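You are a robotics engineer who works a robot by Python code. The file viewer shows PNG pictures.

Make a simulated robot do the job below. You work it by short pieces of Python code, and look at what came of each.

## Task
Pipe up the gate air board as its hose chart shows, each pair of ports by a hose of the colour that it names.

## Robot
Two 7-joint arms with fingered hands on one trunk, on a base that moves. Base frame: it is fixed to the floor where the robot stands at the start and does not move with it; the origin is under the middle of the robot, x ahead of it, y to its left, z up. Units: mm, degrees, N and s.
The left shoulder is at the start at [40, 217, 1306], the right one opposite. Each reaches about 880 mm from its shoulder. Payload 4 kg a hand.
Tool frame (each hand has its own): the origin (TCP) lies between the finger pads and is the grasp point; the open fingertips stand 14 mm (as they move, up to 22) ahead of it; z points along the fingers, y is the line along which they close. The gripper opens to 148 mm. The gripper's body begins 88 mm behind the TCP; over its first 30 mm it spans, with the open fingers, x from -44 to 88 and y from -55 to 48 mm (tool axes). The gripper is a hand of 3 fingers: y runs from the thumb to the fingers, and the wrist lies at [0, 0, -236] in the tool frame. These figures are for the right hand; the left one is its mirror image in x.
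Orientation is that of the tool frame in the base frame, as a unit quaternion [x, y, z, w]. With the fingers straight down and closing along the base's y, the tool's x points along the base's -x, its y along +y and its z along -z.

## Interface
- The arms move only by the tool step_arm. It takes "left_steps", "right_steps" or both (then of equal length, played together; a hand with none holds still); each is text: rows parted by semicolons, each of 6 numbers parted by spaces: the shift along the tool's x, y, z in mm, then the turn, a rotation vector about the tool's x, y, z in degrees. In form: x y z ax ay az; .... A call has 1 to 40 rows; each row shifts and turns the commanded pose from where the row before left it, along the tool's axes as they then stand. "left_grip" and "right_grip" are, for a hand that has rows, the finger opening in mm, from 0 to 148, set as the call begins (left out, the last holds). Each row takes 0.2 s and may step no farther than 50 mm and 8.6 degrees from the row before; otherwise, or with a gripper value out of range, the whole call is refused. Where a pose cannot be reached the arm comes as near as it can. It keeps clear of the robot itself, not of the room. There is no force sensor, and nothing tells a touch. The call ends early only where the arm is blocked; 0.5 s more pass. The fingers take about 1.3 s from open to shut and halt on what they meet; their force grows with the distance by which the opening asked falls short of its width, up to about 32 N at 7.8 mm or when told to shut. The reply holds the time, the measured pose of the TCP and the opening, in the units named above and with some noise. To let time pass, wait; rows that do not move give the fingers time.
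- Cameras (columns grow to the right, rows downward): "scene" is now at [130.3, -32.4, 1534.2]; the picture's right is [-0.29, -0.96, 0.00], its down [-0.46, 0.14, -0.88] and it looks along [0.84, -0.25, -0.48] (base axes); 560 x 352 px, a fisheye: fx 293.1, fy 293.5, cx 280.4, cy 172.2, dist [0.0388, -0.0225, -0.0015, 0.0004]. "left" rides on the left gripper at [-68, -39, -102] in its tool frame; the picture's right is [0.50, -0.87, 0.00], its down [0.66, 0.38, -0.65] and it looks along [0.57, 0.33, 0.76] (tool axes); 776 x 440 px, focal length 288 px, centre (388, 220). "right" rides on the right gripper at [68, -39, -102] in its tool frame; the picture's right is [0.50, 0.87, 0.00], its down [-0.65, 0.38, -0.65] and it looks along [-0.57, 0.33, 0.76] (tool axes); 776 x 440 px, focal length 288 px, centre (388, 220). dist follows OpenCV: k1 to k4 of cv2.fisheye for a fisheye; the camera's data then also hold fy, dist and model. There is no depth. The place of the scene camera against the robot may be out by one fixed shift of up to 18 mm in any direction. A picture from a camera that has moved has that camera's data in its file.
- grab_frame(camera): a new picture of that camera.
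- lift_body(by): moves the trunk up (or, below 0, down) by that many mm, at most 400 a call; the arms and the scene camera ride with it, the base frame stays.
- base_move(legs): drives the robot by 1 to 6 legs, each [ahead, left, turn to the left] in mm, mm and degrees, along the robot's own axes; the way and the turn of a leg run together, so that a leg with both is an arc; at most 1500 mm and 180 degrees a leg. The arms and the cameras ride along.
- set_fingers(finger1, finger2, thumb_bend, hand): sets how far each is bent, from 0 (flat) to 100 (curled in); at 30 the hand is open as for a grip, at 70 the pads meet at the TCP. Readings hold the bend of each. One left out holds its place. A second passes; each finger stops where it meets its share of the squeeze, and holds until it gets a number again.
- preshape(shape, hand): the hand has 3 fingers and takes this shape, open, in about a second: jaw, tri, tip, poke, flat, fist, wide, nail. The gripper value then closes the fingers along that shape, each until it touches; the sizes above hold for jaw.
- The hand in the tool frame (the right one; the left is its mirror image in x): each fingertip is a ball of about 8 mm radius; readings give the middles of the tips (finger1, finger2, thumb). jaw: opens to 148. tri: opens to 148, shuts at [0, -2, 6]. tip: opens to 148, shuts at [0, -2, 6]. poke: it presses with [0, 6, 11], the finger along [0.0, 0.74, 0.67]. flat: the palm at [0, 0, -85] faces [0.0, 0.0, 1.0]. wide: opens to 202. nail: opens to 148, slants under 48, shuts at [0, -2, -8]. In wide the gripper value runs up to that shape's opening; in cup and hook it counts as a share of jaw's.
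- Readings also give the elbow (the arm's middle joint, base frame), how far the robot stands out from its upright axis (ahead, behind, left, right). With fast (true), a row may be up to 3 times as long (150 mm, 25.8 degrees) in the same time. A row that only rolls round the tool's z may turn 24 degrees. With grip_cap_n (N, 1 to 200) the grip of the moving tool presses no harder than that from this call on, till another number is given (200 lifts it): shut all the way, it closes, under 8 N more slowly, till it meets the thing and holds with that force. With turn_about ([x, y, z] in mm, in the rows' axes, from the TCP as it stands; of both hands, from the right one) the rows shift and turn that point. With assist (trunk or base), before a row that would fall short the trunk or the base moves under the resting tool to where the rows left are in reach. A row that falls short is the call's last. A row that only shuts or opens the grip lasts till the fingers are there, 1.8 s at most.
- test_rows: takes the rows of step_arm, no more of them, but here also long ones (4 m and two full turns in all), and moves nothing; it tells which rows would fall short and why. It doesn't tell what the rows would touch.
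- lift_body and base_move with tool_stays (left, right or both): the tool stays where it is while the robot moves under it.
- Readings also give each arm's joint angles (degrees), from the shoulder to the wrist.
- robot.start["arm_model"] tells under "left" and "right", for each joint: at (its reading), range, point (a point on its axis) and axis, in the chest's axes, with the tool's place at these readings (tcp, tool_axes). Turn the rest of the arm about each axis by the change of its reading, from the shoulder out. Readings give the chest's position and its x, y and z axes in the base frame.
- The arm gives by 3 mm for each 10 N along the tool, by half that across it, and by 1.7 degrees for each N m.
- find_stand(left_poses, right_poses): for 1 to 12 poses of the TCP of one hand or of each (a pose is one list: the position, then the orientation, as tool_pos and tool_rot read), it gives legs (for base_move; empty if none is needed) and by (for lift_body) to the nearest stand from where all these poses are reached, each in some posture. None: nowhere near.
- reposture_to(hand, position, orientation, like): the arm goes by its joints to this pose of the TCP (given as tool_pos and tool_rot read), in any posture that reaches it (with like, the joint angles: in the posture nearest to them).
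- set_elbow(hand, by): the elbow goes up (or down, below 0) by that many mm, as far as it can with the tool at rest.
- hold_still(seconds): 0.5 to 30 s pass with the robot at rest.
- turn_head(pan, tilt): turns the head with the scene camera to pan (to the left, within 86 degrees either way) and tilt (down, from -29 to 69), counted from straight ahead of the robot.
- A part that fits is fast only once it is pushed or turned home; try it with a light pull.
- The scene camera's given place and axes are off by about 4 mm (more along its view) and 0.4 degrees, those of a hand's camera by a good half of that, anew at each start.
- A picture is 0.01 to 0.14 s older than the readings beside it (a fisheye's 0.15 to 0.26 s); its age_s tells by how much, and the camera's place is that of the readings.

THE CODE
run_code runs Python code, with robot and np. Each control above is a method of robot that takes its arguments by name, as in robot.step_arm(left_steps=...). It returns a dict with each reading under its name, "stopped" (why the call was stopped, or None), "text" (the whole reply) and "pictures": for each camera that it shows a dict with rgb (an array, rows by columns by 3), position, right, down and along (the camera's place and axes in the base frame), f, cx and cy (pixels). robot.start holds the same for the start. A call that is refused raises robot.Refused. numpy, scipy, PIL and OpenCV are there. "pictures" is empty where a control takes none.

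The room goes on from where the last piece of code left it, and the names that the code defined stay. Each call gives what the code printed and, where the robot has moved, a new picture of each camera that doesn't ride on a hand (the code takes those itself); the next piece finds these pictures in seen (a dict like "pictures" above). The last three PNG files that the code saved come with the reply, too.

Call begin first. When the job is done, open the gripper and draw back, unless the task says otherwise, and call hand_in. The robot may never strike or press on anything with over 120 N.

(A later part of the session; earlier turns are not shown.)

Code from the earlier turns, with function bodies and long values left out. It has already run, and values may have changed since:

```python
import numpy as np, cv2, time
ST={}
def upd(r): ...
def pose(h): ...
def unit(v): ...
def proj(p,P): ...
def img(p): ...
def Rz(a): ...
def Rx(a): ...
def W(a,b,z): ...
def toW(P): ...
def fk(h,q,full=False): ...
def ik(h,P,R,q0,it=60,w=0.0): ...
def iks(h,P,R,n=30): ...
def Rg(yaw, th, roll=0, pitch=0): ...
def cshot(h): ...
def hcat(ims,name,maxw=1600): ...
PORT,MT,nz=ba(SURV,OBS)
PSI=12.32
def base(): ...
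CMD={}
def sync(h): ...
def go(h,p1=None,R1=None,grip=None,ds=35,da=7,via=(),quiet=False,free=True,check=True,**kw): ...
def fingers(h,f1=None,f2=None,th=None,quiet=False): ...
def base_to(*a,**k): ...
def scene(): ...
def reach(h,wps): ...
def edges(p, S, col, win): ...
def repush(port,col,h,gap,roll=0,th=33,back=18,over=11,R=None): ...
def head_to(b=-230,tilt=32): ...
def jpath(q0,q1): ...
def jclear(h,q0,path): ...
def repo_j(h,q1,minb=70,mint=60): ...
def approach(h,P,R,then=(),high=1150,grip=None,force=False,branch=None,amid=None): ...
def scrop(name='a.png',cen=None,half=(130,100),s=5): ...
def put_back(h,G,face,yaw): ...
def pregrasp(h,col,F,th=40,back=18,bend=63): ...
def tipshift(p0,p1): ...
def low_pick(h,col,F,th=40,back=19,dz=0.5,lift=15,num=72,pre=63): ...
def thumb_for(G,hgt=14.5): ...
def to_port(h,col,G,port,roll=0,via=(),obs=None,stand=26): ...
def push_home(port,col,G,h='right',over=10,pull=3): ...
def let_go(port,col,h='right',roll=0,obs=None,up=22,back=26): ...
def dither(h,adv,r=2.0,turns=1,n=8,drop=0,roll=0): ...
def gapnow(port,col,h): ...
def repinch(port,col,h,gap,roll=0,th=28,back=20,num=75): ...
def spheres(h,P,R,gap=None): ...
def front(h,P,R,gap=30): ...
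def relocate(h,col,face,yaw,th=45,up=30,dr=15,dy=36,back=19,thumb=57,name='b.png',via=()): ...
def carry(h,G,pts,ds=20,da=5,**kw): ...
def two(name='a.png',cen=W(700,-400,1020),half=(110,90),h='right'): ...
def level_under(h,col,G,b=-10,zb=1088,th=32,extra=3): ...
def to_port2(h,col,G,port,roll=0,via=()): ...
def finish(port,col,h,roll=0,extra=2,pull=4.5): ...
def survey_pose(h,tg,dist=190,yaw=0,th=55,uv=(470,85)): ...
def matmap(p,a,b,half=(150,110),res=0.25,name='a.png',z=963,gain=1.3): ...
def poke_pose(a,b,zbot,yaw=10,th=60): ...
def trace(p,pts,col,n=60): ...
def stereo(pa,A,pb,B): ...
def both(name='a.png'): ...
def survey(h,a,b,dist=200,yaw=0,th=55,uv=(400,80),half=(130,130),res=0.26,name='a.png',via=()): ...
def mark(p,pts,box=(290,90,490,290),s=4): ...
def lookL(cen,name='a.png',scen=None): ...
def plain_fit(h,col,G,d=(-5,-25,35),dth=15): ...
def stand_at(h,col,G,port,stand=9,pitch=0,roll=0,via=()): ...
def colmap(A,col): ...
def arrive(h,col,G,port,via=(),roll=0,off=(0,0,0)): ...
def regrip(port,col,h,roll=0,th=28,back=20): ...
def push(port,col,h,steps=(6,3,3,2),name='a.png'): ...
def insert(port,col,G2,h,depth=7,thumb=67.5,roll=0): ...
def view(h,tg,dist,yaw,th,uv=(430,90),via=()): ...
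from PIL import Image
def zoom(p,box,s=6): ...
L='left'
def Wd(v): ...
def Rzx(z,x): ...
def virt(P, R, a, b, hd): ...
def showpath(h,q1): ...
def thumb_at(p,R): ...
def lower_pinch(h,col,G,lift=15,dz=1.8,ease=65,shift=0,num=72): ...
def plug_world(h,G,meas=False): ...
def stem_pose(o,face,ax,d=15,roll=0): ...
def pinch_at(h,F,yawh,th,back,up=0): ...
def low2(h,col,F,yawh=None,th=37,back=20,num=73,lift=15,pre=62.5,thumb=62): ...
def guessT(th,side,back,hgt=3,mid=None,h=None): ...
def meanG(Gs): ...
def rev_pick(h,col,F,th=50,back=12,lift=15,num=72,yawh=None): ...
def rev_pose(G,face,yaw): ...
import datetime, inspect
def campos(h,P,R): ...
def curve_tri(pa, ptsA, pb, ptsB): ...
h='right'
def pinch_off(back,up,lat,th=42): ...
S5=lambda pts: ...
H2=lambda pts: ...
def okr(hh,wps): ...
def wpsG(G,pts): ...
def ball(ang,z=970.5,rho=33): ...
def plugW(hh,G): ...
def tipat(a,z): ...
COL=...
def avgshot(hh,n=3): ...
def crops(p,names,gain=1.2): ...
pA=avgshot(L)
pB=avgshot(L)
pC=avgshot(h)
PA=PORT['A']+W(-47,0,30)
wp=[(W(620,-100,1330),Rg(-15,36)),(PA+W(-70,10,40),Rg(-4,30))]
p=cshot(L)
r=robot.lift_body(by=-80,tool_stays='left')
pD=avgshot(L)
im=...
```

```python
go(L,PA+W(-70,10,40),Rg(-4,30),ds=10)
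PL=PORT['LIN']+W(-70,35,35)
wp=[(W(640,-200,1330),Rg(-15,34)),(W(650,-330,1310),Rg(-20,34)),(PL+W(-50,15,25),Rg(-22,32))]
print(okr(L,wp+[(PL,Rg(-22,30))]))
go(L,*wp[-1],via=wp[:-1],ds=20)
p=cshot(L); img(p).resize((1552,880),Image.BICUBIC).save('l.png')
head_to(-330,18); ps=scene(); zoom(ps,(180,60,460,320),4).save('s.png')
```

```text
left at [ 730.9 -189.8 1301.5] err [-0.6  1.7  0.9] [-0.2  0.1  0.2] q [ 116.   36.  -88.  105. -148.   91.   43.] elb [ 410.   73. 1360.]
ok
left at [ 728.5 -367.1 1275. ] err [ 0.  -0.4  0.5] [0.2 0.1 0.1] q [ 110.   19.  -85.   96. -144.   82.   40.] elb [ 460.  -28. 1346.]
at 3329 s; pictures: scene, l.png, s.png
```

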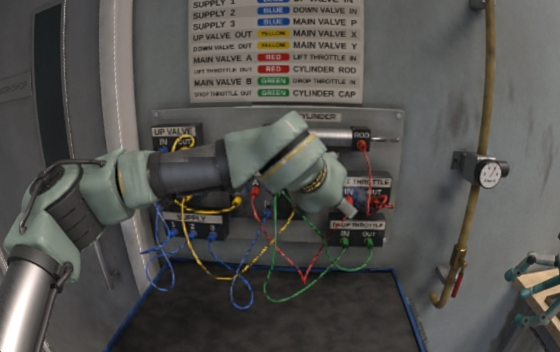

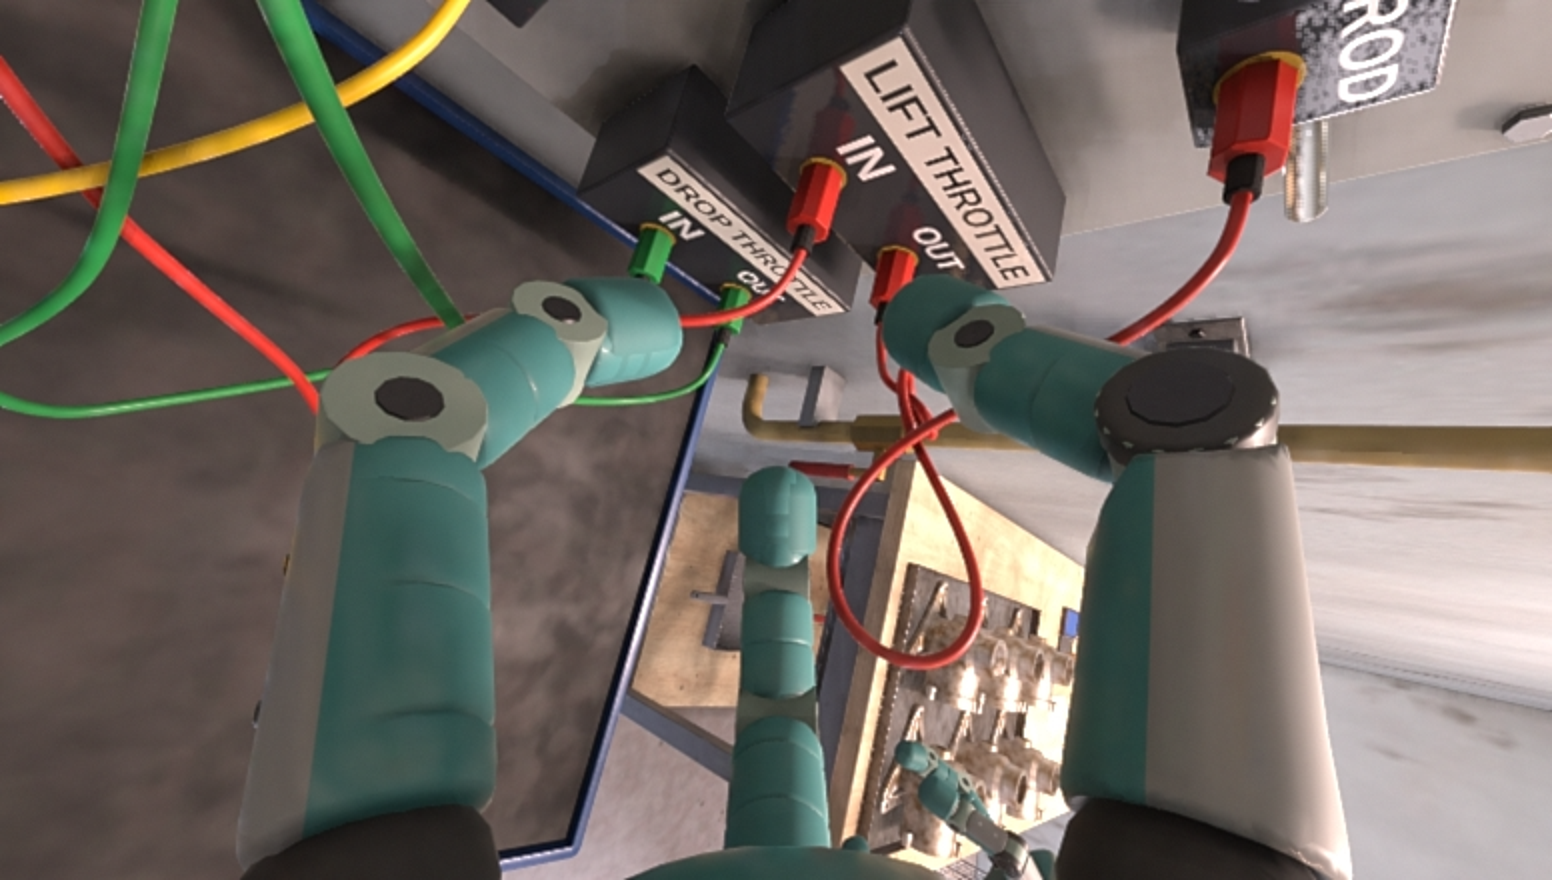

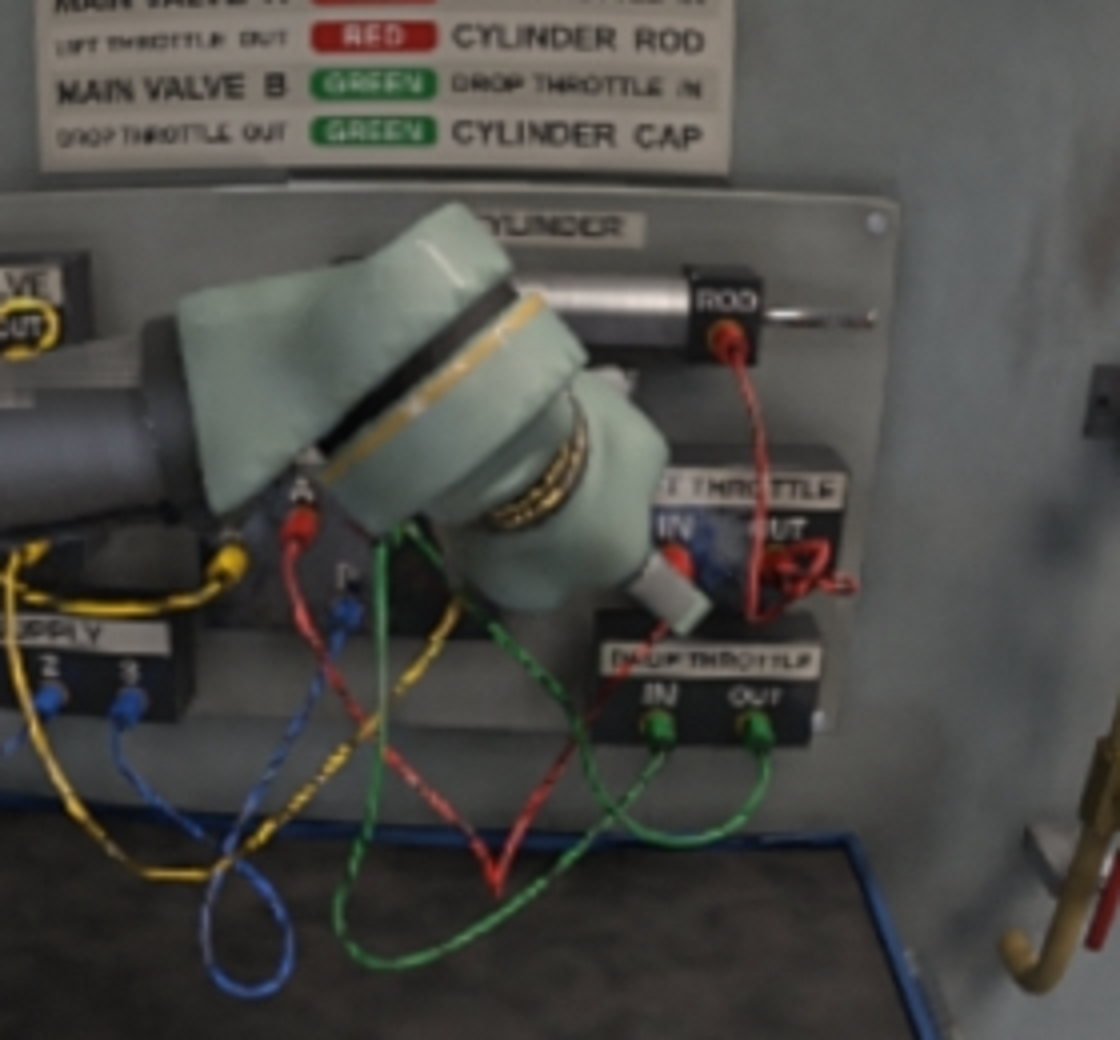

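```python
go(L,PL+W(10,-8,0),Rg(-18,30),ds=10)
pE=avgshot(L); hcat(crops(pE,['LIN','LOUT','RIN','ROUT']),'b.png'); img(pE).save('l.png')
for k in ('LIN','LOUT','RIN'):
    try: g,im=gapnow(k,COL[k],L)
    except Exception as e: print(k,e)
```

```text
left at [ 789.  -389.9 1248.5] err [ 0.4 -0.2 -1. ] [ 0.   0.2 -0.1] q [ 106.   12.  -88.   83. -148.   76.   42.] elb [ 477.  -72. 1324.]
  seat LIN left [-0.8  0.9 -0.8] coarse 0.0 n 59 med 0.15 []
     yield [ 0.6 -0.2 -0.5] [[-26.6, 16.5, 6.2], [28.1, 15.3, 6.4], [0.0, -34.2, 5.8]]
  seat LOUT left [ 0.2  0.4 -0.6] coarse 1.0 n 40 med 0.09 []
     yield [ 0.5 -0.3 -0.5] [[-26.6, 16.5, 6.2], [28.1, 15.3, 6.4], [0.0, -34.2, 5.8]]
     yield [ 0.5 -0.3 -0.6] [[-26.6, 16.5, 6.2], [28.1, 15.3, 6.4], [0.0, -34.2, 5.8]]
at 3334 s; pictures: scene, b.png, l.png
```

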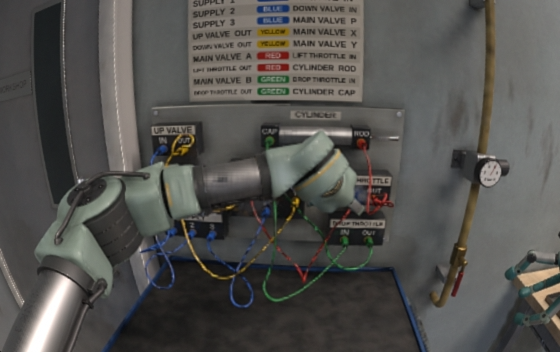

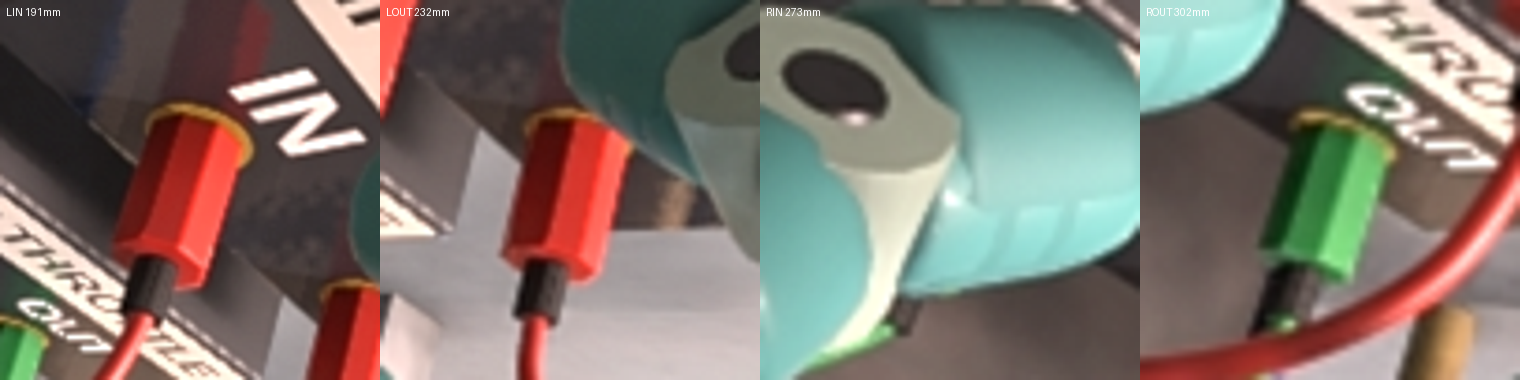

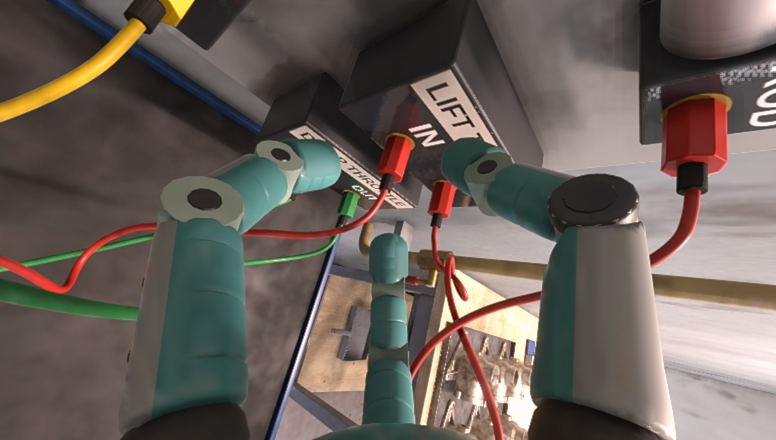

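```python
PLs=PORT['LIN']+W(-47,0,30)
print(okr(L,[(PLs,Rg(0,28)),(PLs+W(35,0,-24),Rg(0,28))]))
fingers(L,61,61,62,quiet=True)
go(L,PLs,Rg(0,28),ds=6,da=3)
p=cshot(L); img(p).save('l.png')
g,im=gapnow('LIN','red',L)
repinch('LIN','red',L,1.0,roll=0,back=20)
g=push('LIN','red',L,steps=(5,2,2),name='c.png')
finish('LIN','red',L,0,extra=3,pull=3.5)
```

```text
ok
left at [ 803.  -416.4 1245.3] err [1.5 0.2 0.8] [ 0.2 -0.1  0. ] q [ 114.   -3. -103.   70. -148.   82.   61.] elb [ 462. -164. 1368.]
  seat LIN left [-1.1  0.3  0.1] coarse 0.0 n 53 med 0.13 []
     yield [1.3 0.5 0.6] [[-22.1, 11.6, 5.9], [20.6, 13.5, 5.6], [0.3, -23.4, 6.0]]
left bend [67.0, 67.0, 66.0] tips [[-13.4, 4.9, 5.5], [13.0, 4.9, 4.9], [-0.3, -15.6, 6.8]]
  seat LIN left [ 0.5  0.2 -0.3] coarse 0.0 n 20 med 0.15 []
     yield [-2.9  0.  -1.8] [[-12.3, 7.1, 6.4], [13.4, 5.9, 5.7], [-0.6, -10.9, 6.5]]
gap -0.46046686494445616
  push yield [-5.7 -1.7 -0.5]
  seat LIN left [ 0.5 -0.3  0.2] coarse 0.0 n 24 med 0.23 []
     yield [ 2.2 -0.4 -1.4] [[-13.1, 5.4, 6.9], [13.9, 4.0, 5.5], [0.5, -12.4, 6.8]]
  gap under pull -0.5020599038341355
  seat LIN left [-2.1  0.7 -0.4] coarse 0.0 n 63 med 0.09 []
at 3356 s; pictures: scene, l.png, c.png, a.png
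```

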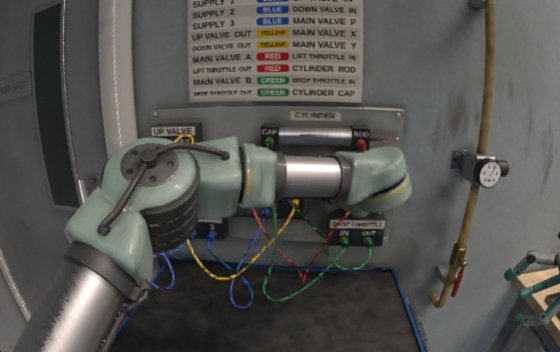

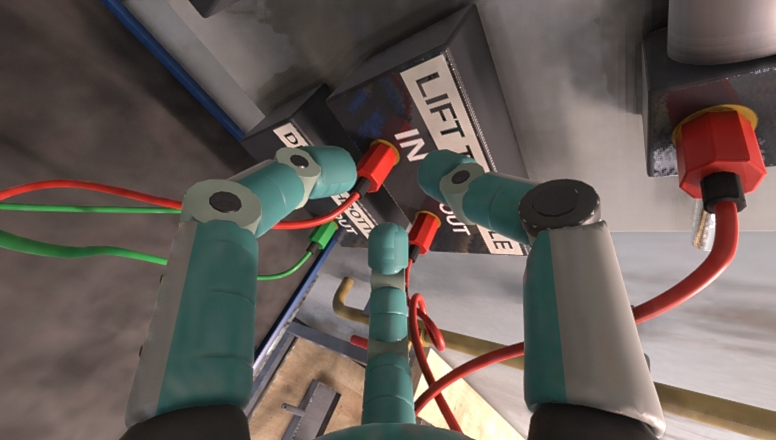

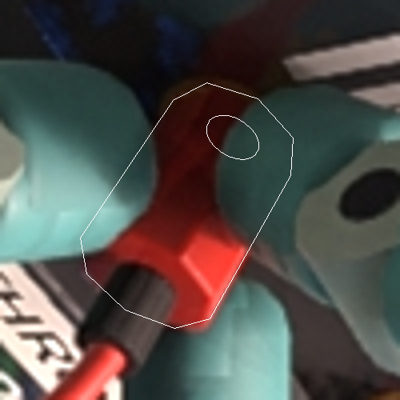

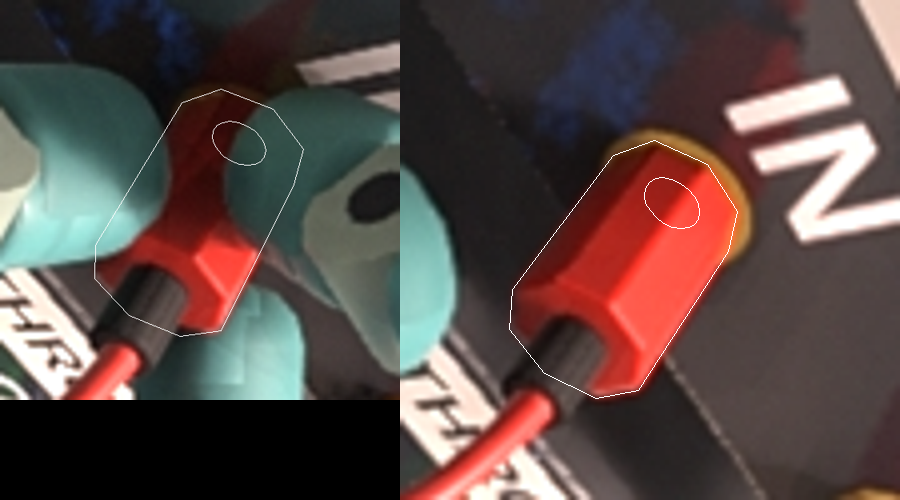

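```python
from scipy.ndimage import map_coordinates
from scipy.optimize import least_squares
import io,contextlib
def ring_shift(p,port,Rr=9.75):
    C=PORT[port]; cam=np.array(p['position']); v=toW(cam)-toW(C)
    a0=np.arctan2(v[2],v[1])            # side of the ring nearest the camera is the one left in view
    rgb=p['rgb'].astype(float); Y=np.minimum(rgb[...,0],rgb[...,1]*1.25)-rgb[...,2]
    cen=proj(p,C); obs=[]
    for t in a0+np.radians(np.linspace(-75,75,31)):
        f=lambda r,t: proj(p,C+W(0,r*np.cos(t),r*np.sin(t)))
        u=f(Rr,t); tg=f(Rr,t+0.02)-f(Rr,t-0.02); nn=unit(np.array([tg[1],-tg[0]]))
        if nn@(u-cen)<0: nn=-nn
        s=np.arange(-6,6.01,0.1); pts=u[None]+s[:,None]*nn[None]
        y=map_coordinates(Y,[pts[:,1],pts[:,0]],order=3,mode='nearest'); d=-np.gradient(y,s)
        pk=[i for i in range(1,len(s)-1) if d[i]>d[i-1] and d[i]>=d[i+1] and d[i]>0.55*d.max() and d[i]>6]
        if pk: obs.append((nn[0],nn[1],s[pk[-1]]))
    o=np.array(obs)
    r=least_squares(lambda x:o[:,:2]@x-o[:,2],[0,0],loss='cauchy',f_scale=0.25); res=np.abs(o[:,:2]@r.x-o[:,2])
    return r.x,len(o),np.median(res)
def gap_ring(p,port,hh):
    global cshot
    sh,n,med=ring_shift(p,port)
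    q=dict(p); z=(PORT[port]-np.array(p['position']))@np.array(p['along'])
    q['position']=np.array(p['position'])-(np.array(p['right'])*sh[0]+np.array(p['down'])*sh[1])*z/p['f']
    keep=cshot; cshot=lambda hh_: q
    try:
        with contextlib.redirect_stdout(io.StringIO()) as b: g,im=gapnow(port,COL[port],hh)
    finally: cshot=keep
    print(f'{port:5s} gap {g if g is None else round(float(g),2)}  ring shift {np.round(sh,2)} n {n} med {med:.2f}  dist {np.linalg.norm(PORT[port]-np.array(p["position"])):.0f} |',b.getvalue().split('\n')[0][7:])
    return g,im
pF=avgshot(L)
ims=[]
for lab,pp,hh,ks in (('now',pF,L,['LIN','LOUT','ROD']),('before push',pE,L,['LIN','LOUT','ROUT']),('pD',pD,L,['A','X','B','CAP']),('pB',pB,L,['S1','S2','DIN','A']),('pA',pA,L,['UIN','DIN','DOUT','S1','S2']),('pC',pC,h,['ROUT','RIN','LOUT','LIN'])):
    print(lab)
    for k in ks:
        try: g,im=gap_ring(pp,k,hh); ims.append(im)
        except Exception as e: print(k,'failed',e)
hcat(ims[:4],'a.png')
```

```text
now
LIN   gap 0.7  ring shift [-2.6  0.6] n 31 med 0.11  dist 174 | LIN left [-0.7  0.   0.2] coarse 1.0 n 61 med 0.10 []
LOUT  gap 0.56  ring shift [-2.3  0.1] n 31 med 0.07  dist 205 | LOUT left [-0.6 -0.5  0.6] coarse 2.0 n 47 med 0.12 []
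ROD   gap -0.64  ring shift [-4.6  2.4] n 28 med 0.27  dist 149 | ROD left [ 0.6 -1.1  0.1] coarse 0.0 n 141 med 0.20 []
before push
LIN   gap 1.06  ring shift [-2.6 -1.2] n 31 med 0.10  dist 191 | LIN left [-1.1 -0.2  0.3] coarse 0.0 n 59 med 0.13 []
LOUT  gap 0.15  ring shift [-2.  -1.2] n 31 med 0.24  dist 232 | LOUT left [-0.2 -0.3  0.4] coarse 0.0 n 40 med 0.13 []
ROUT  gap 0.25  ring shift [-1.8 -1.7] n 31 med 0.09  dist 302 | ROUT left [-0.2 -0.7  0.5] coarse 0.0 n 26 med 0.14 []
pD
A     gap 0.75  ring shift [-0.8 -1.8] n 31 med 0.10  dist 176 | A left [-0.8 -0.2  0.2] coarse 0.0 n 62 med 0.08 []
X     gap 0.87  ring shift [-1.7 -2.3] n 31 med 0.09  dist 182 | X left [-0.9 -0.1  0.1] coarse 1.0 n 41 med 0.09 []
B     gap 0.93  ring shift [-0.5 -1.5] n 31 med 0.13  dist 201 | B left [-0.9 -0.4  0.4] coarse 0.0 n 45 med 0.11 []
CAP   gap 0.15  ring shift [ 1.9 -2. ] n 27 med 0.15  dist 158 | CAP left [-0.1 -0.4  0.2] coarse 0.0 n 82 med 0.24 []
pB
S1    gap 1.82  ring shift [-0.6 -0.9] n 31 med 0.13  dist 289 | S1 left [-1.8 -0.2  0.3] coarse 0.0 n 35 med 0.15 []
S2    gap 3.38  ring shift [-0.8 -0.6] n 31 med 0.08  dist 332 | S2 left [-3.4 -0.2  0.4] coarse 2.0 n 27 med 0.15 []
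DIN   gap 1.34  ring shift [-1.3 -0. ] n 31 med 0.08  dist 266 | DIN left [-1.3 -0.1  0.4] coarse 0.0 n 58 med 0.13 []
A     gap 3.11  ring shift [-0.9 -0.6] n 31 med 0.08  dist 465 | A left [-3.1  0.   0.5] coarse 3.0 n 23 med 0.15 []
pA
UIN   gap 1.78  ring shift [-1.  -0.6] n 30 med 0.13  dist 314 | UIN left [-1.8 -0.1  0.3] coarse 0.0 n 33 med 0.07 []
DIN   gap 2.55  ring shift [-0.9 -0.9] n 30 med 0.11  dist 359 | DIN left [-2.6 -0.2  0.3] coarse 0.0 n 22 med 0.07 []
DOUT  gap -0.52  ring shift [-1.4 -0.4] n 31 med 0.12  dist 396 | DOUT left [ 0.5 -0.3  0.6] coarse 0.0 n 19 med 0.19 []
S1    gap 3.82  ring shift [-0.6 -1.6] n 28 med 0.19  dist 427 | S1 left [-3.8 -0.2  0.2] coarse 1.0 n 13 med 0.12 []
S2    gap 3.29  ring shift [-0.8 -0.9] n 31 med 0.15  dist 457 | S2 left [-3.3 -0.2  0.2] coarse 4.0 n 12 med 0.24 []
pC
ROUT  gap 2.24  ring shift [ 1.4 -0.5] n 31 med 0.05  dist 336 | ROUT right [-2.2 -0.1 -0.2] coarse 0.0 n 26 med 0.06 []
RIN   gap 2.85  ring shift [ 1.2 -0.5] n 31 med 0.05  dist 382 | RIN right [-2.8 -0.2 -0.4] coarse 0.0 n 24 med 0.12 []
LOUT  gap 1.0  ring shift [1.9 0.2] n 31 med 0.13  dist 303 | LOUT right [-1.   0.   0.1] coarse 0.0 n 33 med 0.13 []
LIN   gap 1.96  ring shift [1.4 0.2] n 30 med 0.09  dist 353 | LIN right [-2.  -0.1 -0.3] coarse 12.0 n 25 med 0.18 []
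at 3358 s; pictures: scene, a.png
```

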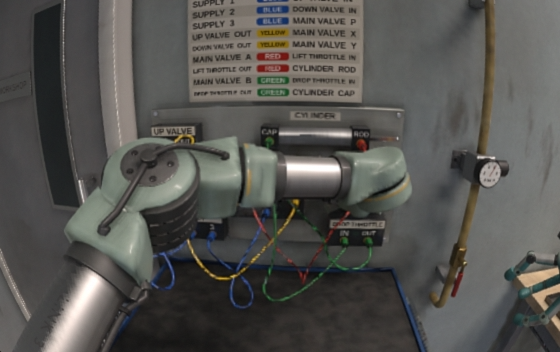

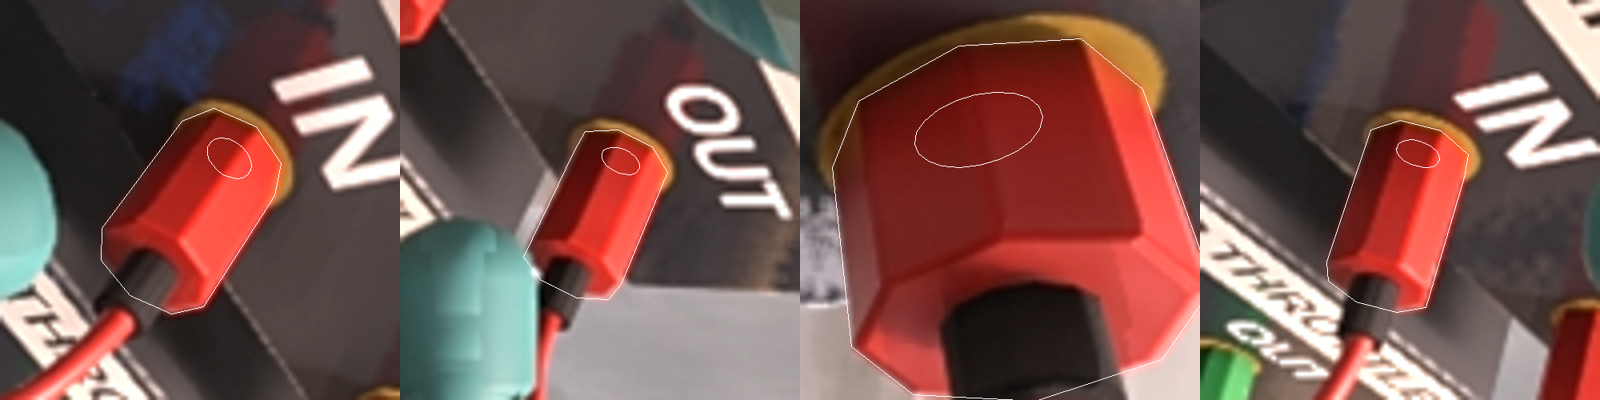

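```python
go(L,PL+W(-50,15,25),Rg(-22,32),via=[(PL+W(10,-8,0),Rg(-18,30))],ds=10,da=4)
go(L,W(560,-60,1300),Rg(-25,38),via=[(W(640,-320,1310),Rg(-20,34))],ds=25)
base_to(60,-150,0); sync(L); sync(h)
print(toW(CMD[L][0]),toW(CMD[h][0]))
head_to(-90,28)
go(L,W(610,130,1180),Rg(-25,28),ds=25)
pl=avgshot(L); img(pl).resize((1552,880),Image.BICUBIC).save('l.png')
ps=scene(); c=proj(ps,W(760,-30,1130)).astype(int); box=(c[0]-70,c[1]-85,c[0]+70,c[1]+75); print(box); zoom(ps,box,7).save('s.png')
```

```text
left at [ 728.6 -369.1 1272.7] err [ 0.1 -2.4 -1.8] [-0.5  0.1 -0.2] q [ 119.   19.  -98.   96. -134.   68.   51.] elb [ 441.  -27. 1395.]
left at [ 560.2  -58.4 1298.5] err [ 0.2  1.6 -1.5] [-0.3  0.1 -0. ] q [ 135.   71.  -95.  123. -106.   80.   10.] elb [ 232.  218. 1322.]
base [  60.5 -155.     0.5] None
[ 528.3  125.3 1298.4] [ 530.3 -537.5 1151.1]
left at [ 610.4  129.4 1179.2] err [ 0.4 -0.6 -0.8] [ 0. -0.  0.] q [ 110.   75.  -99.  124. -126.   48.   27.] elb [ 216.  408. 1258.]
(np.int64(211), np.int64(93), np.int64(351), np.int64(253))
at 3371 s; pictures: scene, l.png, s.png
```

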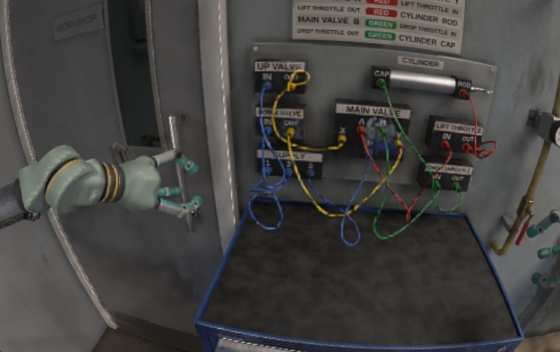

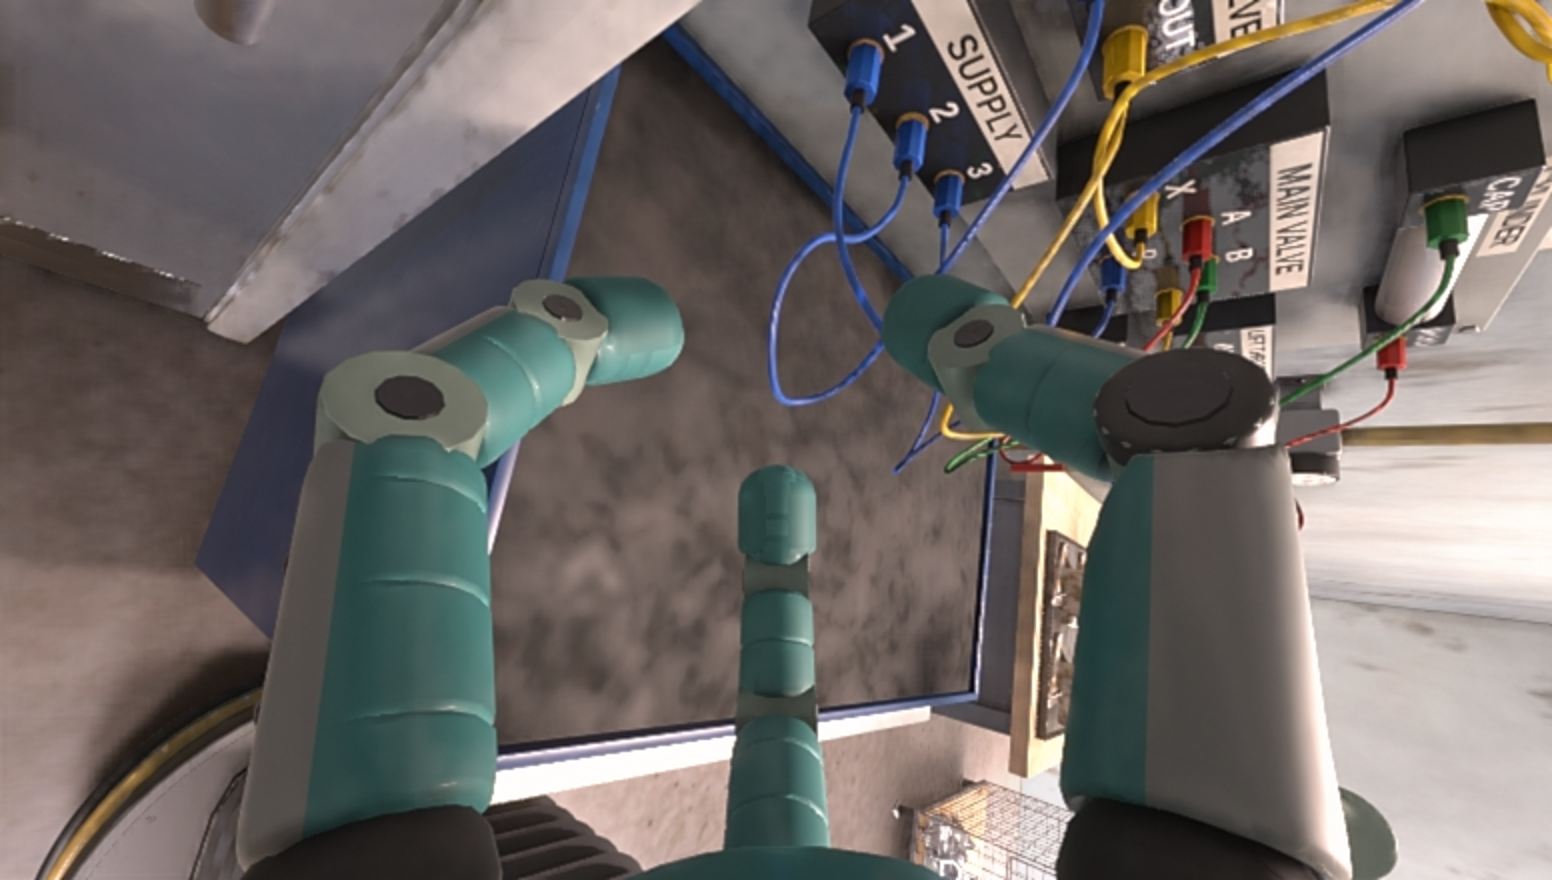

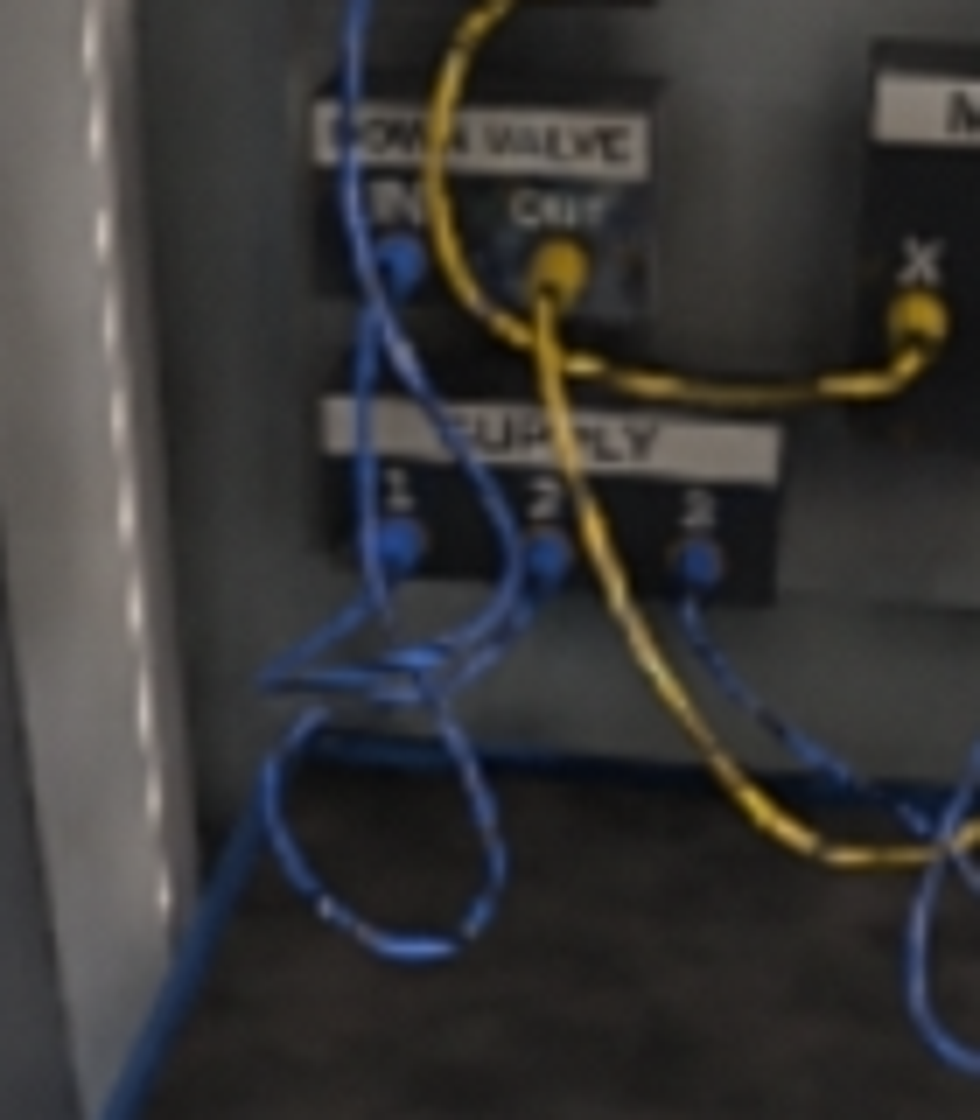

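```python
S7=lambda pts:[(211+x/7,93+y/7) for x,y in pts]
def seg(pa_,A,pb_,B,lab):
    r=stereo(pa_,A,pb_,B); print(lab); print(r); return r[:,:3]
c1=seg(pA,H2([(657,315),(637,370),(628,430),(640,480)]),ps,S7([(375,585),(368,600),(320,640),(270,685),(262,690)]),'S1 a')
c2=seg(pA,H2([(680,532),(740,551)]),ps,S7([(262,690),(330,675),(400,662),(460,645),(505,600)]),'S1 b')
c3=seg(pA,H2([(788,490),(800,440),(830,400),(880,360),(930,325)]),ps,S7([(460,645),(505,600),(513,540),(475,470),(420,390),(375,300),(350,200),(350,100)]),'S1 c')
d1=seg(pA,H2([(790,275),(775,325),(745,380),(705,450),(675,505),(650,527)]),ps,S7([(385,290),(368,340),(366,450),(372,560),(390,630),(440,710),(485,800),(500,870),(470,935)]),'DIN a')
d2=seg(pA,H2([(615,532),(592,510),(592,465)]),ps,S7([(500,870),(470,935),(410,950),(340,915),(280,845),(268,780)]),'DIN b')
d3=seg(pA,H2([(615,430),(660,410),(695,390),(712,350)]),ps,S7([(280,845),(268,780),(315,715),(390,695),(450,685),(500,640),(530,595),(540,575)]),'DIN c')
y1=seg(pA,H2([(833,350),(815,400),(790,455),(770,497)]),ps,S7([(545,295),(550,380),(580,490),(620,610),(680,720),(750,800),(820,852),(900,855)]),'yellow')
s3=seg(pA,H2([(758,375),(760,420),(772,460)]),ps,S7([(690,595),(700,640),(740,700),(800,750),(860,790),(930,830)]),'S3')
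```

```text
S1 a
[[ 817.3   22.1 1099.8    1.2]
 [ 773.1   30.  1102.3    0. ]
 [ 729.6   34.3 1111.4    0. ]
 [ 698.3   29.7 1126.4    0. ]]
S1 b
[[ 670.9   10.1 1147.4    0. ]
 [ 665.5  -27.2 1163.2    0. ]]
S1 c
[[ 707.6  -44.7 1181.3    0. ]
 [ 732.   -19.1 1205.7    0. ]
 [ 745.5    3.4 1239.6    0.1]
 [ 759.3   12.8 1273.2    0.2]
 [ 771.6   14.1 1295.2    3.9]]
DIN a
[[ 821.    17.  1211.6    0.4]
 [ 790.9   16.3 1205.2    0.1]
 [ 762.1   10.9 1182.9    0.1]
 [ 724.7   -2.2 1144.2    0.1]
 [ 696.9  -41.3 1080.6    0.1]
 [ 679.6  -39.  1059.4    0.1]]
DIN b
[[ 671.1  -10.3 1057.2    0. ]
 [ 684.3    6.8 1051.4    1.3]
 [ 708.6   33.5 1079.3    0. ]]
DIN c
[[ 733.2   28.3 1088.9    0.1]
 [ 757.1   -2.3 1092.6    0.1]
 [ 779.9  -25.9 1098.4    0.1]
 [ 815.2  -34.  1100.7    0.1]]
yellow
[[ 799.7  -41.6 1207.     0.1]
 [ 770.1  -50.7 1190.3    0.1]
 [ 738.2  -68.1 1161.2    0. ]
 [ 713.1  -92.1 1128.     0.1]]
S3
[[ 818.   -92.9 1097.5    0.1]
 [ 782.3 -105.6 1095.5    0. ]
 [ 748.4 -111.9 1108.8    0. ]]
at 3371 s; pictures: none, as the robot has not moved
```

```python
HO=dict(
S1=[(824,23,1104),(773,30,1102),(730,34,1111),(698,30,1126),(671,10,1147),(665,-27,1163),(685,-45,1170),(708,-45,1181),(732,-19,1206),(745,3,1240),(759,13,1273)],
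DIN=[(824,21,1214),(791,16,1205),(762,11,1183),(725,-2,1144),(705,-25,1105),(697,-41,1080),(680,-39,1059),(671,-10,1057),(684,10,1055),(709,33,1079),(733,28,1089),(757,-2,1093)],
Y=[(824,-35,1214),(800,-42,1207),(770,-51,1190),(738,-68,1161),(713,-92,1128),(692,-125,1100),(685,-155,1092),(700,-200,1110),(740,-260,1160)],
S3=[(845,-86,1104),(814,-88,1103),(782,-106,1094),(748,-130,1085),(715,-170,1065),(685,-200,1030),(672,-180,1020),(690,-165,1055),(740,-190,1110)])
def dens(pl_,st=5):
    P=np.array(pl_,float); return np.concatenate([np.linspace(P[i],P[i+1],max(2,int(np.linalg.norm(P[i+1]-P[i])/st))) for i in range(len(P)-1)])
HP={k:np.array([W(*x) for x in dens(v)]) for k,v in HO.items()}
def handpts(hh):
    s=1 if hh=='right' else -1; pts=[]
    for u in ((0.87,0.5),(-0.87,0.5),(0,-1)):
        for x in dens([(r*u[0],r*u[1],z) for r,z in ((20,6),(38,-8),(56,-32),(45,-88))],8): pts.append((*x,10,0))
    for z in (-100,-125): pts.append((0,0,z,48,0))
    for z in (-160,-190): pts.append((0,0,z,38,0))
    pts.append((0,0,-236,58,0))
    pts.append((68*s,-39,-102,18,1)); pts.append((54*s,-31,-106,8,1))
    return np.array(pts)
def pinchpose(roll,th,back=20,port='S2',g=2):
    R=Rz(PSI)@Rx(roll)@Rz(-PSI)@Rg(0,th); X=PORT[port]+W(-g-back,0,0); return X-R@np.array([0,4.5,6]),R
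def score(hh,roll,th,mode):
    P,R=pinchpose(roll,th); H=handpts(hh); X=P+H[:,:3]@R.T
    d=-R[:,2] if mode=='z' else W(-1,0,0)
    pen={k:0 for k in HP}; cam=1e9
    for s in range(0,200,10):
        Xs=X+s*d
        for k,C in HP.items():
            D=np.linalg.norm(Xs[:,None]-C[None],axis=2)-H[:,3:4]-2.5
            pen[k]=max(pen[k],-D[H[:,4]==0].min()); cam=min(cam,D[H[:,4]==1].min())
    low=(X[:,2]-H[:,3]).min(); front=max(toW(x)[0]+r for x,r in zip(X,H[:,3]))
    return pen,cam,low,front
res=[]
for hh in ('right','left'):
  for roll in range(-180,180,15):
    for th in (8,15,22,30,38):
      for mode in ('z','a'):
        pen,cam,low,front=score(hh,roll,th,mode)
        if low>972 and cam>10: res.append((sum(pen.values()),hh,roll,th,mode,{k:round(v) for k,v in pen.items()},round(cam),round(low),round(front)))
res.sort(key=lambda r:r[0])
for r in res[:22]: print(r[1:])
```

```text
('right', 120, 30, 'z', {'S1': 0, 'DIN': 0, 'Y': 10, 'S3': 3}, 54, 982, 849)
('right', 120, 22, 'z', {'S1': 0, 'DIN': 13, 'Y': 4, 'S3': 0}, 55, 987, 846)
('right', 120, 30, 'a', {'S1': 0, 'DIN': 11, 'Y': 6, 'S3': 2}, 50, 982, 849)
('right', 135, 22, 'z', {'S1': 0, 'DIN': 18, 'Y': 1, 'S3': 0}, 51, 980, 846)
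('right', 120, 22, 'a', {'S1': 0, 'DIN': 22, 'Y': 3, 'S3': 0}, 39, 987, 846)
('right', 120, 15, 'z', {'S1': 0, 'DIN': 26, 'Y': 0, 'S3': 0}, 38, 993, 843)
('right', 135, 22, 'a', {'S1': 0, 'DIN': 28, 'Y': 0, 'S3': 0}, 36, 980, 846)
('right', 105, 22, 'z', {'S1': 0, 'DIN': 6, 'Y': 18, 'S3': 5}, 37, 1000, 846)
('left', 105, 22, 'z', {'S1': 0, 'DIN': 6, 'Y': 18, 'S3': 5}, 19, 1022, 846)
('left', 60, 38, 'z', {'S1': 0, 'DIN': 0, 'Y': 30, 'S3': 0}, 21, 1055, 852)
('right', 120, 15, 'a', {'S1': 0, 'DIN': 30, 'Y': 0, 'S3': 0}, 28, 993, 843)
('left', -120, 15, 'a', {'S1': 6, 'DIN': 24, 'Y': 0, 'S3': 0}, 20, 993, 843)
('right', 105, 15, 'z', {'S1': 0, 'DIN': 19, 'Y': 9, 'S3': 3}, 46, 1003, 843)
('left', 105, 15, 'z', {'S1': 0, 'DIN': 19, 'Y': 9, 'S3': 3}, 11, 1029, 843)
('left', -120, 15, 'z', {'S1': 6, 'DIN': 26, 'Y': 0, 'S3': 0}, 24, 993, 843)
('right', 135, 15, 'z', {'S1': 0, 'DIN': 32, 'Y': 0, 'S3': 0}, 35, 989, 843)
('right', 105, 8, 'z', {'S1': 0, 'DIN': 30, 'Y': 1, 'S3': 2}, 28, 1006, 840)
('right', 75, 15, 'z', {'S1': 3, 'DIN': 10, 'Y': 21, 'S3': 0}, 13, 1039, 843)
('right', -135, 15, 'a', {'S1': 5, 'DIN': 29, 'Y': 0, 'S3': 0}, 11, 999, 843)
('left', -135, 15, 'a', {'S1': 5, 'DIN': 29, 'Y': 0, 'S3': 0}, 26, 989, 843)
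('right', 120, 8, 'z', {'S1': 0, 'DIN': 35, 'Y': 0, 'S3': 0}, 22, 999, 840)
('right', 105, 22, 'a', {'S1': 0, 'DIN': 15, 'Y': 16, 'S3': 4}, 46, 1000, 846)
at 3371 s; pictures: none, as the robot has not moved
```

```python
go(L,W(560,230,1250),Rg(-25,42),ds=30)
def line(roll,th,ss=(220,120,40,0,-6)):
    P,R=pinchpose(roll,th); return [(P-s*R[:,2],R) for s in ss]
for roll,th in ((120,28),(110,25),(105,22)):
    ln=line(roll,th); print(roll,th,toW(ln[0][0]),toW(ln[-1][0]))
    Rm=Rz(PSI)@Rx(roll/2)@Rz(-PSI)@Rg(10,25)
    print('  ',reach(h,[(W(540,-330,1150),Rg(40,30)),(W(570,-200,1120),Rm)]+ln)[:260])
print(ST['right_joint angles'], base())
```

```text
left at [ 559.7  228.3 1249.8] err [-0.3 -1.7 -0.2] [-0.  -0.2  0.2] q [ 127.   79.  -96.  110. -103.   80.  -14.] elb [ 177.  415. 1278.]
120 28 [ 629.1 -126.7 1049.6] [ 828.7  -34.8 1102.7]
   right hand would fall short: row 5, 6, 7, 8, 9, 10, 11, 12, 13, 14 (row 5: joint 4, 5 at its end (1 is at the shoulder); short by 34.0 mm and 17.0 degrees; another posture of the arm reaches the last pose; with assist the robot looks for a place from which the
110 25 [ 623.6 -125.  1070.6] [ 828.5  -35.2 1103.3]
   right hand would fall short: row 4, 5, 6, 7, 8, 9, 10, 11, 12, 13 (row 4: joint 4, 5 at its end (1 is at the shoulder); short by 4.0 mm and 2.0 degrees; another posture of the arm reaches the last pose; with assist the robot looks for a place from which the ro
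105 22 [ 618.7 -117.2 1081.7] [ 828.2  -35.4 1103.6]
   right hand would fall short: row 4, 5, 6, 7, 8, 9, 10, 11, 12, 13 (row 4: joint 4, 5 at its end (1 is at the shoulder); short by 4.0 mm and 2.0 degrees; another posture of the arm reaches the last pose; with assist the robot looks for a place from which the ro
[121.3, 87.1, -107.0, 105.3, -79.4, 73.0, -54.9] [  60.6 -155.3    0.5]
at 3373 s; pictures: scene
```

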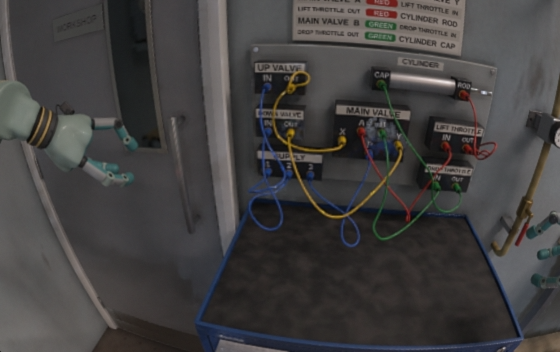

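```python
import types
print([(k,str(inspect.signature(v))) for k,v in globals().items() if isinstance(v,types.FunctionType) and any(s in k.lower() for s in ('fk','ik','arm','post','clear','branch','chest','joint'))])
print([k for k in ST.keys()])
print({k:ST[k] for k in ST if 'chest' in k})
am=robot.start['arm_model']['right']; print(am)
```

```text
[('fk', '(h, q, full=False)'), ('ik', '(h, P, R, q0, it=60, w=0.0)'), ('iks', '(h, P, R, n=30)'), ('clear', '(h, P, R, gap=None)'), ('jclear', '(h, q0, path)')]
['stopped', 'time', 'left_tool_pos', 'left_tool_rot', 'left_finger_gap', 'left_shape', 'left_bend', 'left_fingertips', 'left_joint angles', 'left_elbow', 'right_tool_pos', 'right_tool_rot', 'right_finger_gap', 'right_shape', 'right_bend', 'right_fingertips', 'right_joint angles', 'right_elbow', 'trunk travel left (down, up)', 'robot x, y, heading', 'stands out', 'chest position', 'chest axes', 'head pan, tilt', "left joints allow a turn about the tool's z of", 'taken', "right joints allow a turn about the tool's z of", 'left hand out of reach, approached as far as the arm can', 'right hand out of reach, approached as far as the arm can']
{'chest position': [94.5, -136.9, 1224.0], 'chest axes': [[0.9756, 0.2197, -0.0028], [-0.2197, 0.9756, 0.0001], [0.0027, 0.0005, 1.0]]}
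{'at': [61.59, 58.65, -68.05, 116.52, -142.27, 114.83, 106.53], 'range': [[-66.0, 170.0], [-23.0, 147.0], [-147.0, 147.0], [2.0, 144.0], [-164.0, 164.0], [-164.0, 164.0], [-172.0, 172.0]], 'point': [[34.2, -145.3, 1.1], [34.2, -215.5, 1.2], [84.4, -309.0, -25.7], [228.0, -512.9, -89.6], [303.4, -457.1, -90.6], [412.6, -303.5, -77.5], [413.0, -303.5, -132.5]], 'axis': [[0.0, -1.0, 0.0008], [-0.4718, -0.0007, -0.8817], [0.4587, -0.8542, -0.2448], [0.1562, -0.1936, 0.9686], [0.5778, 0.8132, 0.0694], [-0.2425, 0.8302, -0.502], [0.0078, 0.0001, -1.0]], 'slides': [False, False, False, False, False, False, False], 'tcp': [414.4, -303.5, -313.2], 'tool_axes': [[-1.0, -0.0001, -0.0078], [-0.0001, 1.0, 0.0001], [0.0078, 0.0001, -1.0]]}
at 3373 s; pictures: none, as the robot has not moved
```

```python
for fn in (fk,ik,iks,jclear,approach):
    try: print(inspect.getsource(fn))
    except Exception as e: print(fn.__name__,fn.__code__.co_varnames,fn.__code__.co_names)
print(ST['trunk travel left (down, up)'])
r=fk(h,np.array(ST['right_joint angles']),full=True); print([np.shape(x) for x in r]); print(toW(r[0]),toW(pose(h)[0]))
P,R=pinchpose(120,28)
S=iks(h,P,R,n=60); print(len(S)); print(S[0])
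```

```text
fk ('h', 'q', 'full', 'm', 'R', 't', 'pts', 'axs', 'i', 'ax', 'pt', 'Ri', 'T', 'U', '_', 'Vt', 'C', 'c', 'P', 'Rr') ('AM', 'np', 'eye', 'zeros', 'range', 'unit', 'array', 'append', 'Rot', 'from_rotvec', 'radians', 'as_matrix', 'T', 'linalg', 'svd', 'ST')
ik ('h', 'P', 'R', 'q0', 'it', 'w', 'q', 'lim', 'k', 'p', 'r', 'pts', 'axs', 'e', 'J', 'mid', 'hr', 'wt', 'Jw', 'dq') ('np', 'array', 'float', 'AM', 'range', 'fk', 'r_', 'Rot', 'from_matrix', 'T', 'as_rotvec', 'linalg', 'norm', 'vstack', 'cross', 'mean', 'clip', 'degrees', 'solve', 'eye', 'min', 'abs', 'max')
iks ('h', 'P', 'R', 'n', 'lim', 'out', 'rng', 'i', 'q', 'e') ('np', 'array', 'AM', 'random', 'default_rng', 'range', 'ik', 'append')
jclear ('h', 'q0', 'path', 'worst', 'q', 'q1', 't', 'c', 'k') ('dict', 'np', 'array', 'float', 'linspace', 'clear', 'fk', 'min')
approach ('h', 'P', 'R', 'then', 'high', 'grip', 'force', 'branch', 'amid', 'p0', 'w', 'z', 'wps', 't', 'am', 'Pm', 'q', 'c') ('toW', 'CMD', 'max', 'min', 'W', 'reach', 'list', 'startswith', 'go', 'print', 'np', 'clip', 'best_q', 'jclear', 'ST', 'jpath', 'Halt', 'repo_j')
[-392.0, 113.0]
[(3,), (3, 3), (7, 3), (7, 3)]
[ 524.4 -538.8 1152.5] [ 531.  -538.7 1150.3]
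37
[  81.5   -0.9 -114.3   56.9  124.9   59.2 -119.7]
at 3373 s; pictures: none, as the robot has not moved
```

```python
lim=np.array(robot.start['arm_model']['right']['range'])
def tracepost(hh,q0,ln,shift=np.zeros(3)):
    q=np.array(q0,float); out=[]
    for P,R in ln:
        q,e=ik(hh,P-shift,R,q)
        if not e: return None
        out.append(q.copy())
    return out
r=ik(h,P,R,S[0]); print(r)
ln=line(120,28,ss=(-6,0,40,80,120,170,230))
for q in sorted(S,key=lambda q:(q[4]>0,q[5]>0,q[2]))[::2]:
    pts=fk(h,q,True)[2]
    print(np.round(q),'elb',np.round(toW(pts[3])),'wr',np.round(toW(pts[5])),np.round(toW(pts[6])),'margin',round(float(np.minimum(q-lim[:,0],lim[:,1]-q).min())))
```

```text
(array([  81.5,   -0.9, -114.3,   56.9,  124.9,   59.2, -119.7]), np.float64(0.020428703171944906))
[  92.  -10. -145.   57.   -1.  -70.  115.] elb [ 456. -287. 1216.] wr [ 615. -133. 1046.] [ 664. -111. 1059.] margin 2
[  90.   -7. -136.   57.   -8.  -68.  108.] elb [ 459. -304. 1202.] wr [ 615. -133. 1046.] [ 664. -111. 1059.] margin 11
[ 74.   1. -96.  57. -35. -51.  79.] elb [ 449. -345. 1120.] wr [ 615. -133. 1046.] [ 664. -111. 1059.] margin 24
[ 61.  -0. -68.  57. -54. -34.  59.] elb [ 424. -336. 1059.] wr [ 615. -133. 1046.] [ 664. -111. 1059.] margin 23
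[ 53.  -6. -46.  57. -66. -20.  42.] elb [ 398. -308. 1023.] wr [ 615. -133. 1046.] [ 664. -111. 1059.] margin 17
[ 46. -17. -19.  57. -42.  -2. -17.] elb [ 367. -253. 1004.] wr [ 615. -133. 1046.] [ 664. -111. 1059.] margin 6
[ 45. -18. -17.  57.  -5.  -2. -57.] elb [ 365. -249. 1003.] wr [ 615. -133. 1046.] [ 664. -111. 1059.] margin 5
[  45.  -18.  -16.   57. -161.    2.   97.] elb [ 363. -247. 1003.] wr [ 615. -133. 1046.] [ 664. -111. 1059.] margin 3
[  45.  -18.  -16.   57. -160.    2.   96.] elb [ 363. -247. 1003.] wr [ 615. -133. 1046.] [ 664. -111. 1059.] margin 4
[  45.  -18.  -16.   57. -152.    2.   87.] elb [ 363. -246. 1003.] wr [ 615. -133. 1046.] [ 664. -111. 1059.] margin 5
[  45.  -18.  -15.   57. -145.    2.   79.] elb [ 363. -245. 1003.] wr [ 615. -133. 1046.] [ 664. -111. 1059.] margin 5
[ 45. -18. -17.  57.   0.  -2. -62.] elb [ 364. -249. 1003.] wr [ 615. -133. 1046.] [ 664. -111. 1059.] margin 5
[ 45. -18. -17.  57.  11.  -2. -73.] elb [ 364. -248. 1003.] wr [ 615. -133. 1046.] [ 664. -111. 1059.] margin 5
[ 45. -18. -16.  57.  29.  -2. -92.] elb [ 363. -246. 1003.] wr [ 615. -133. 1046.] [ 664. -111. 1059.] margin 5
[  45.  -19.  -13.   57.   59.   -3. -124.] elb [ 360. -240. 1004.] wr [ 615. -133. 1046.] [ 664. -111. 1059.] margin 4
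[  92.  -10. -145.   57.  140.   70. -104.] elb [ 456. -287. 1216.] wr [ 615. -133. 1046.] [ 664. -111. 1059.] margin 2
[  82.   -1. -114.   57.  125.   59. -120.] elb [ 457. -334. 1160.] wr [ 615. -133. 1046.] [ 664. -111. 1059.] margin 22
[ 46. -16. -20.  57. 129.   3. 170.] elb [ 367. -255. 1004.] wr [ 615. -133. 1046.] [ 664. -111. 1059.] margin 2
[ 46. -17. -18.  57. 162.   2. 135.] elb [ 365. -250. 1003.] wr [ 615. -133. 1046.] [ 664. -111. 1059.] margin 2
at 3373 s; pictures: none, as the robot has not moved
```

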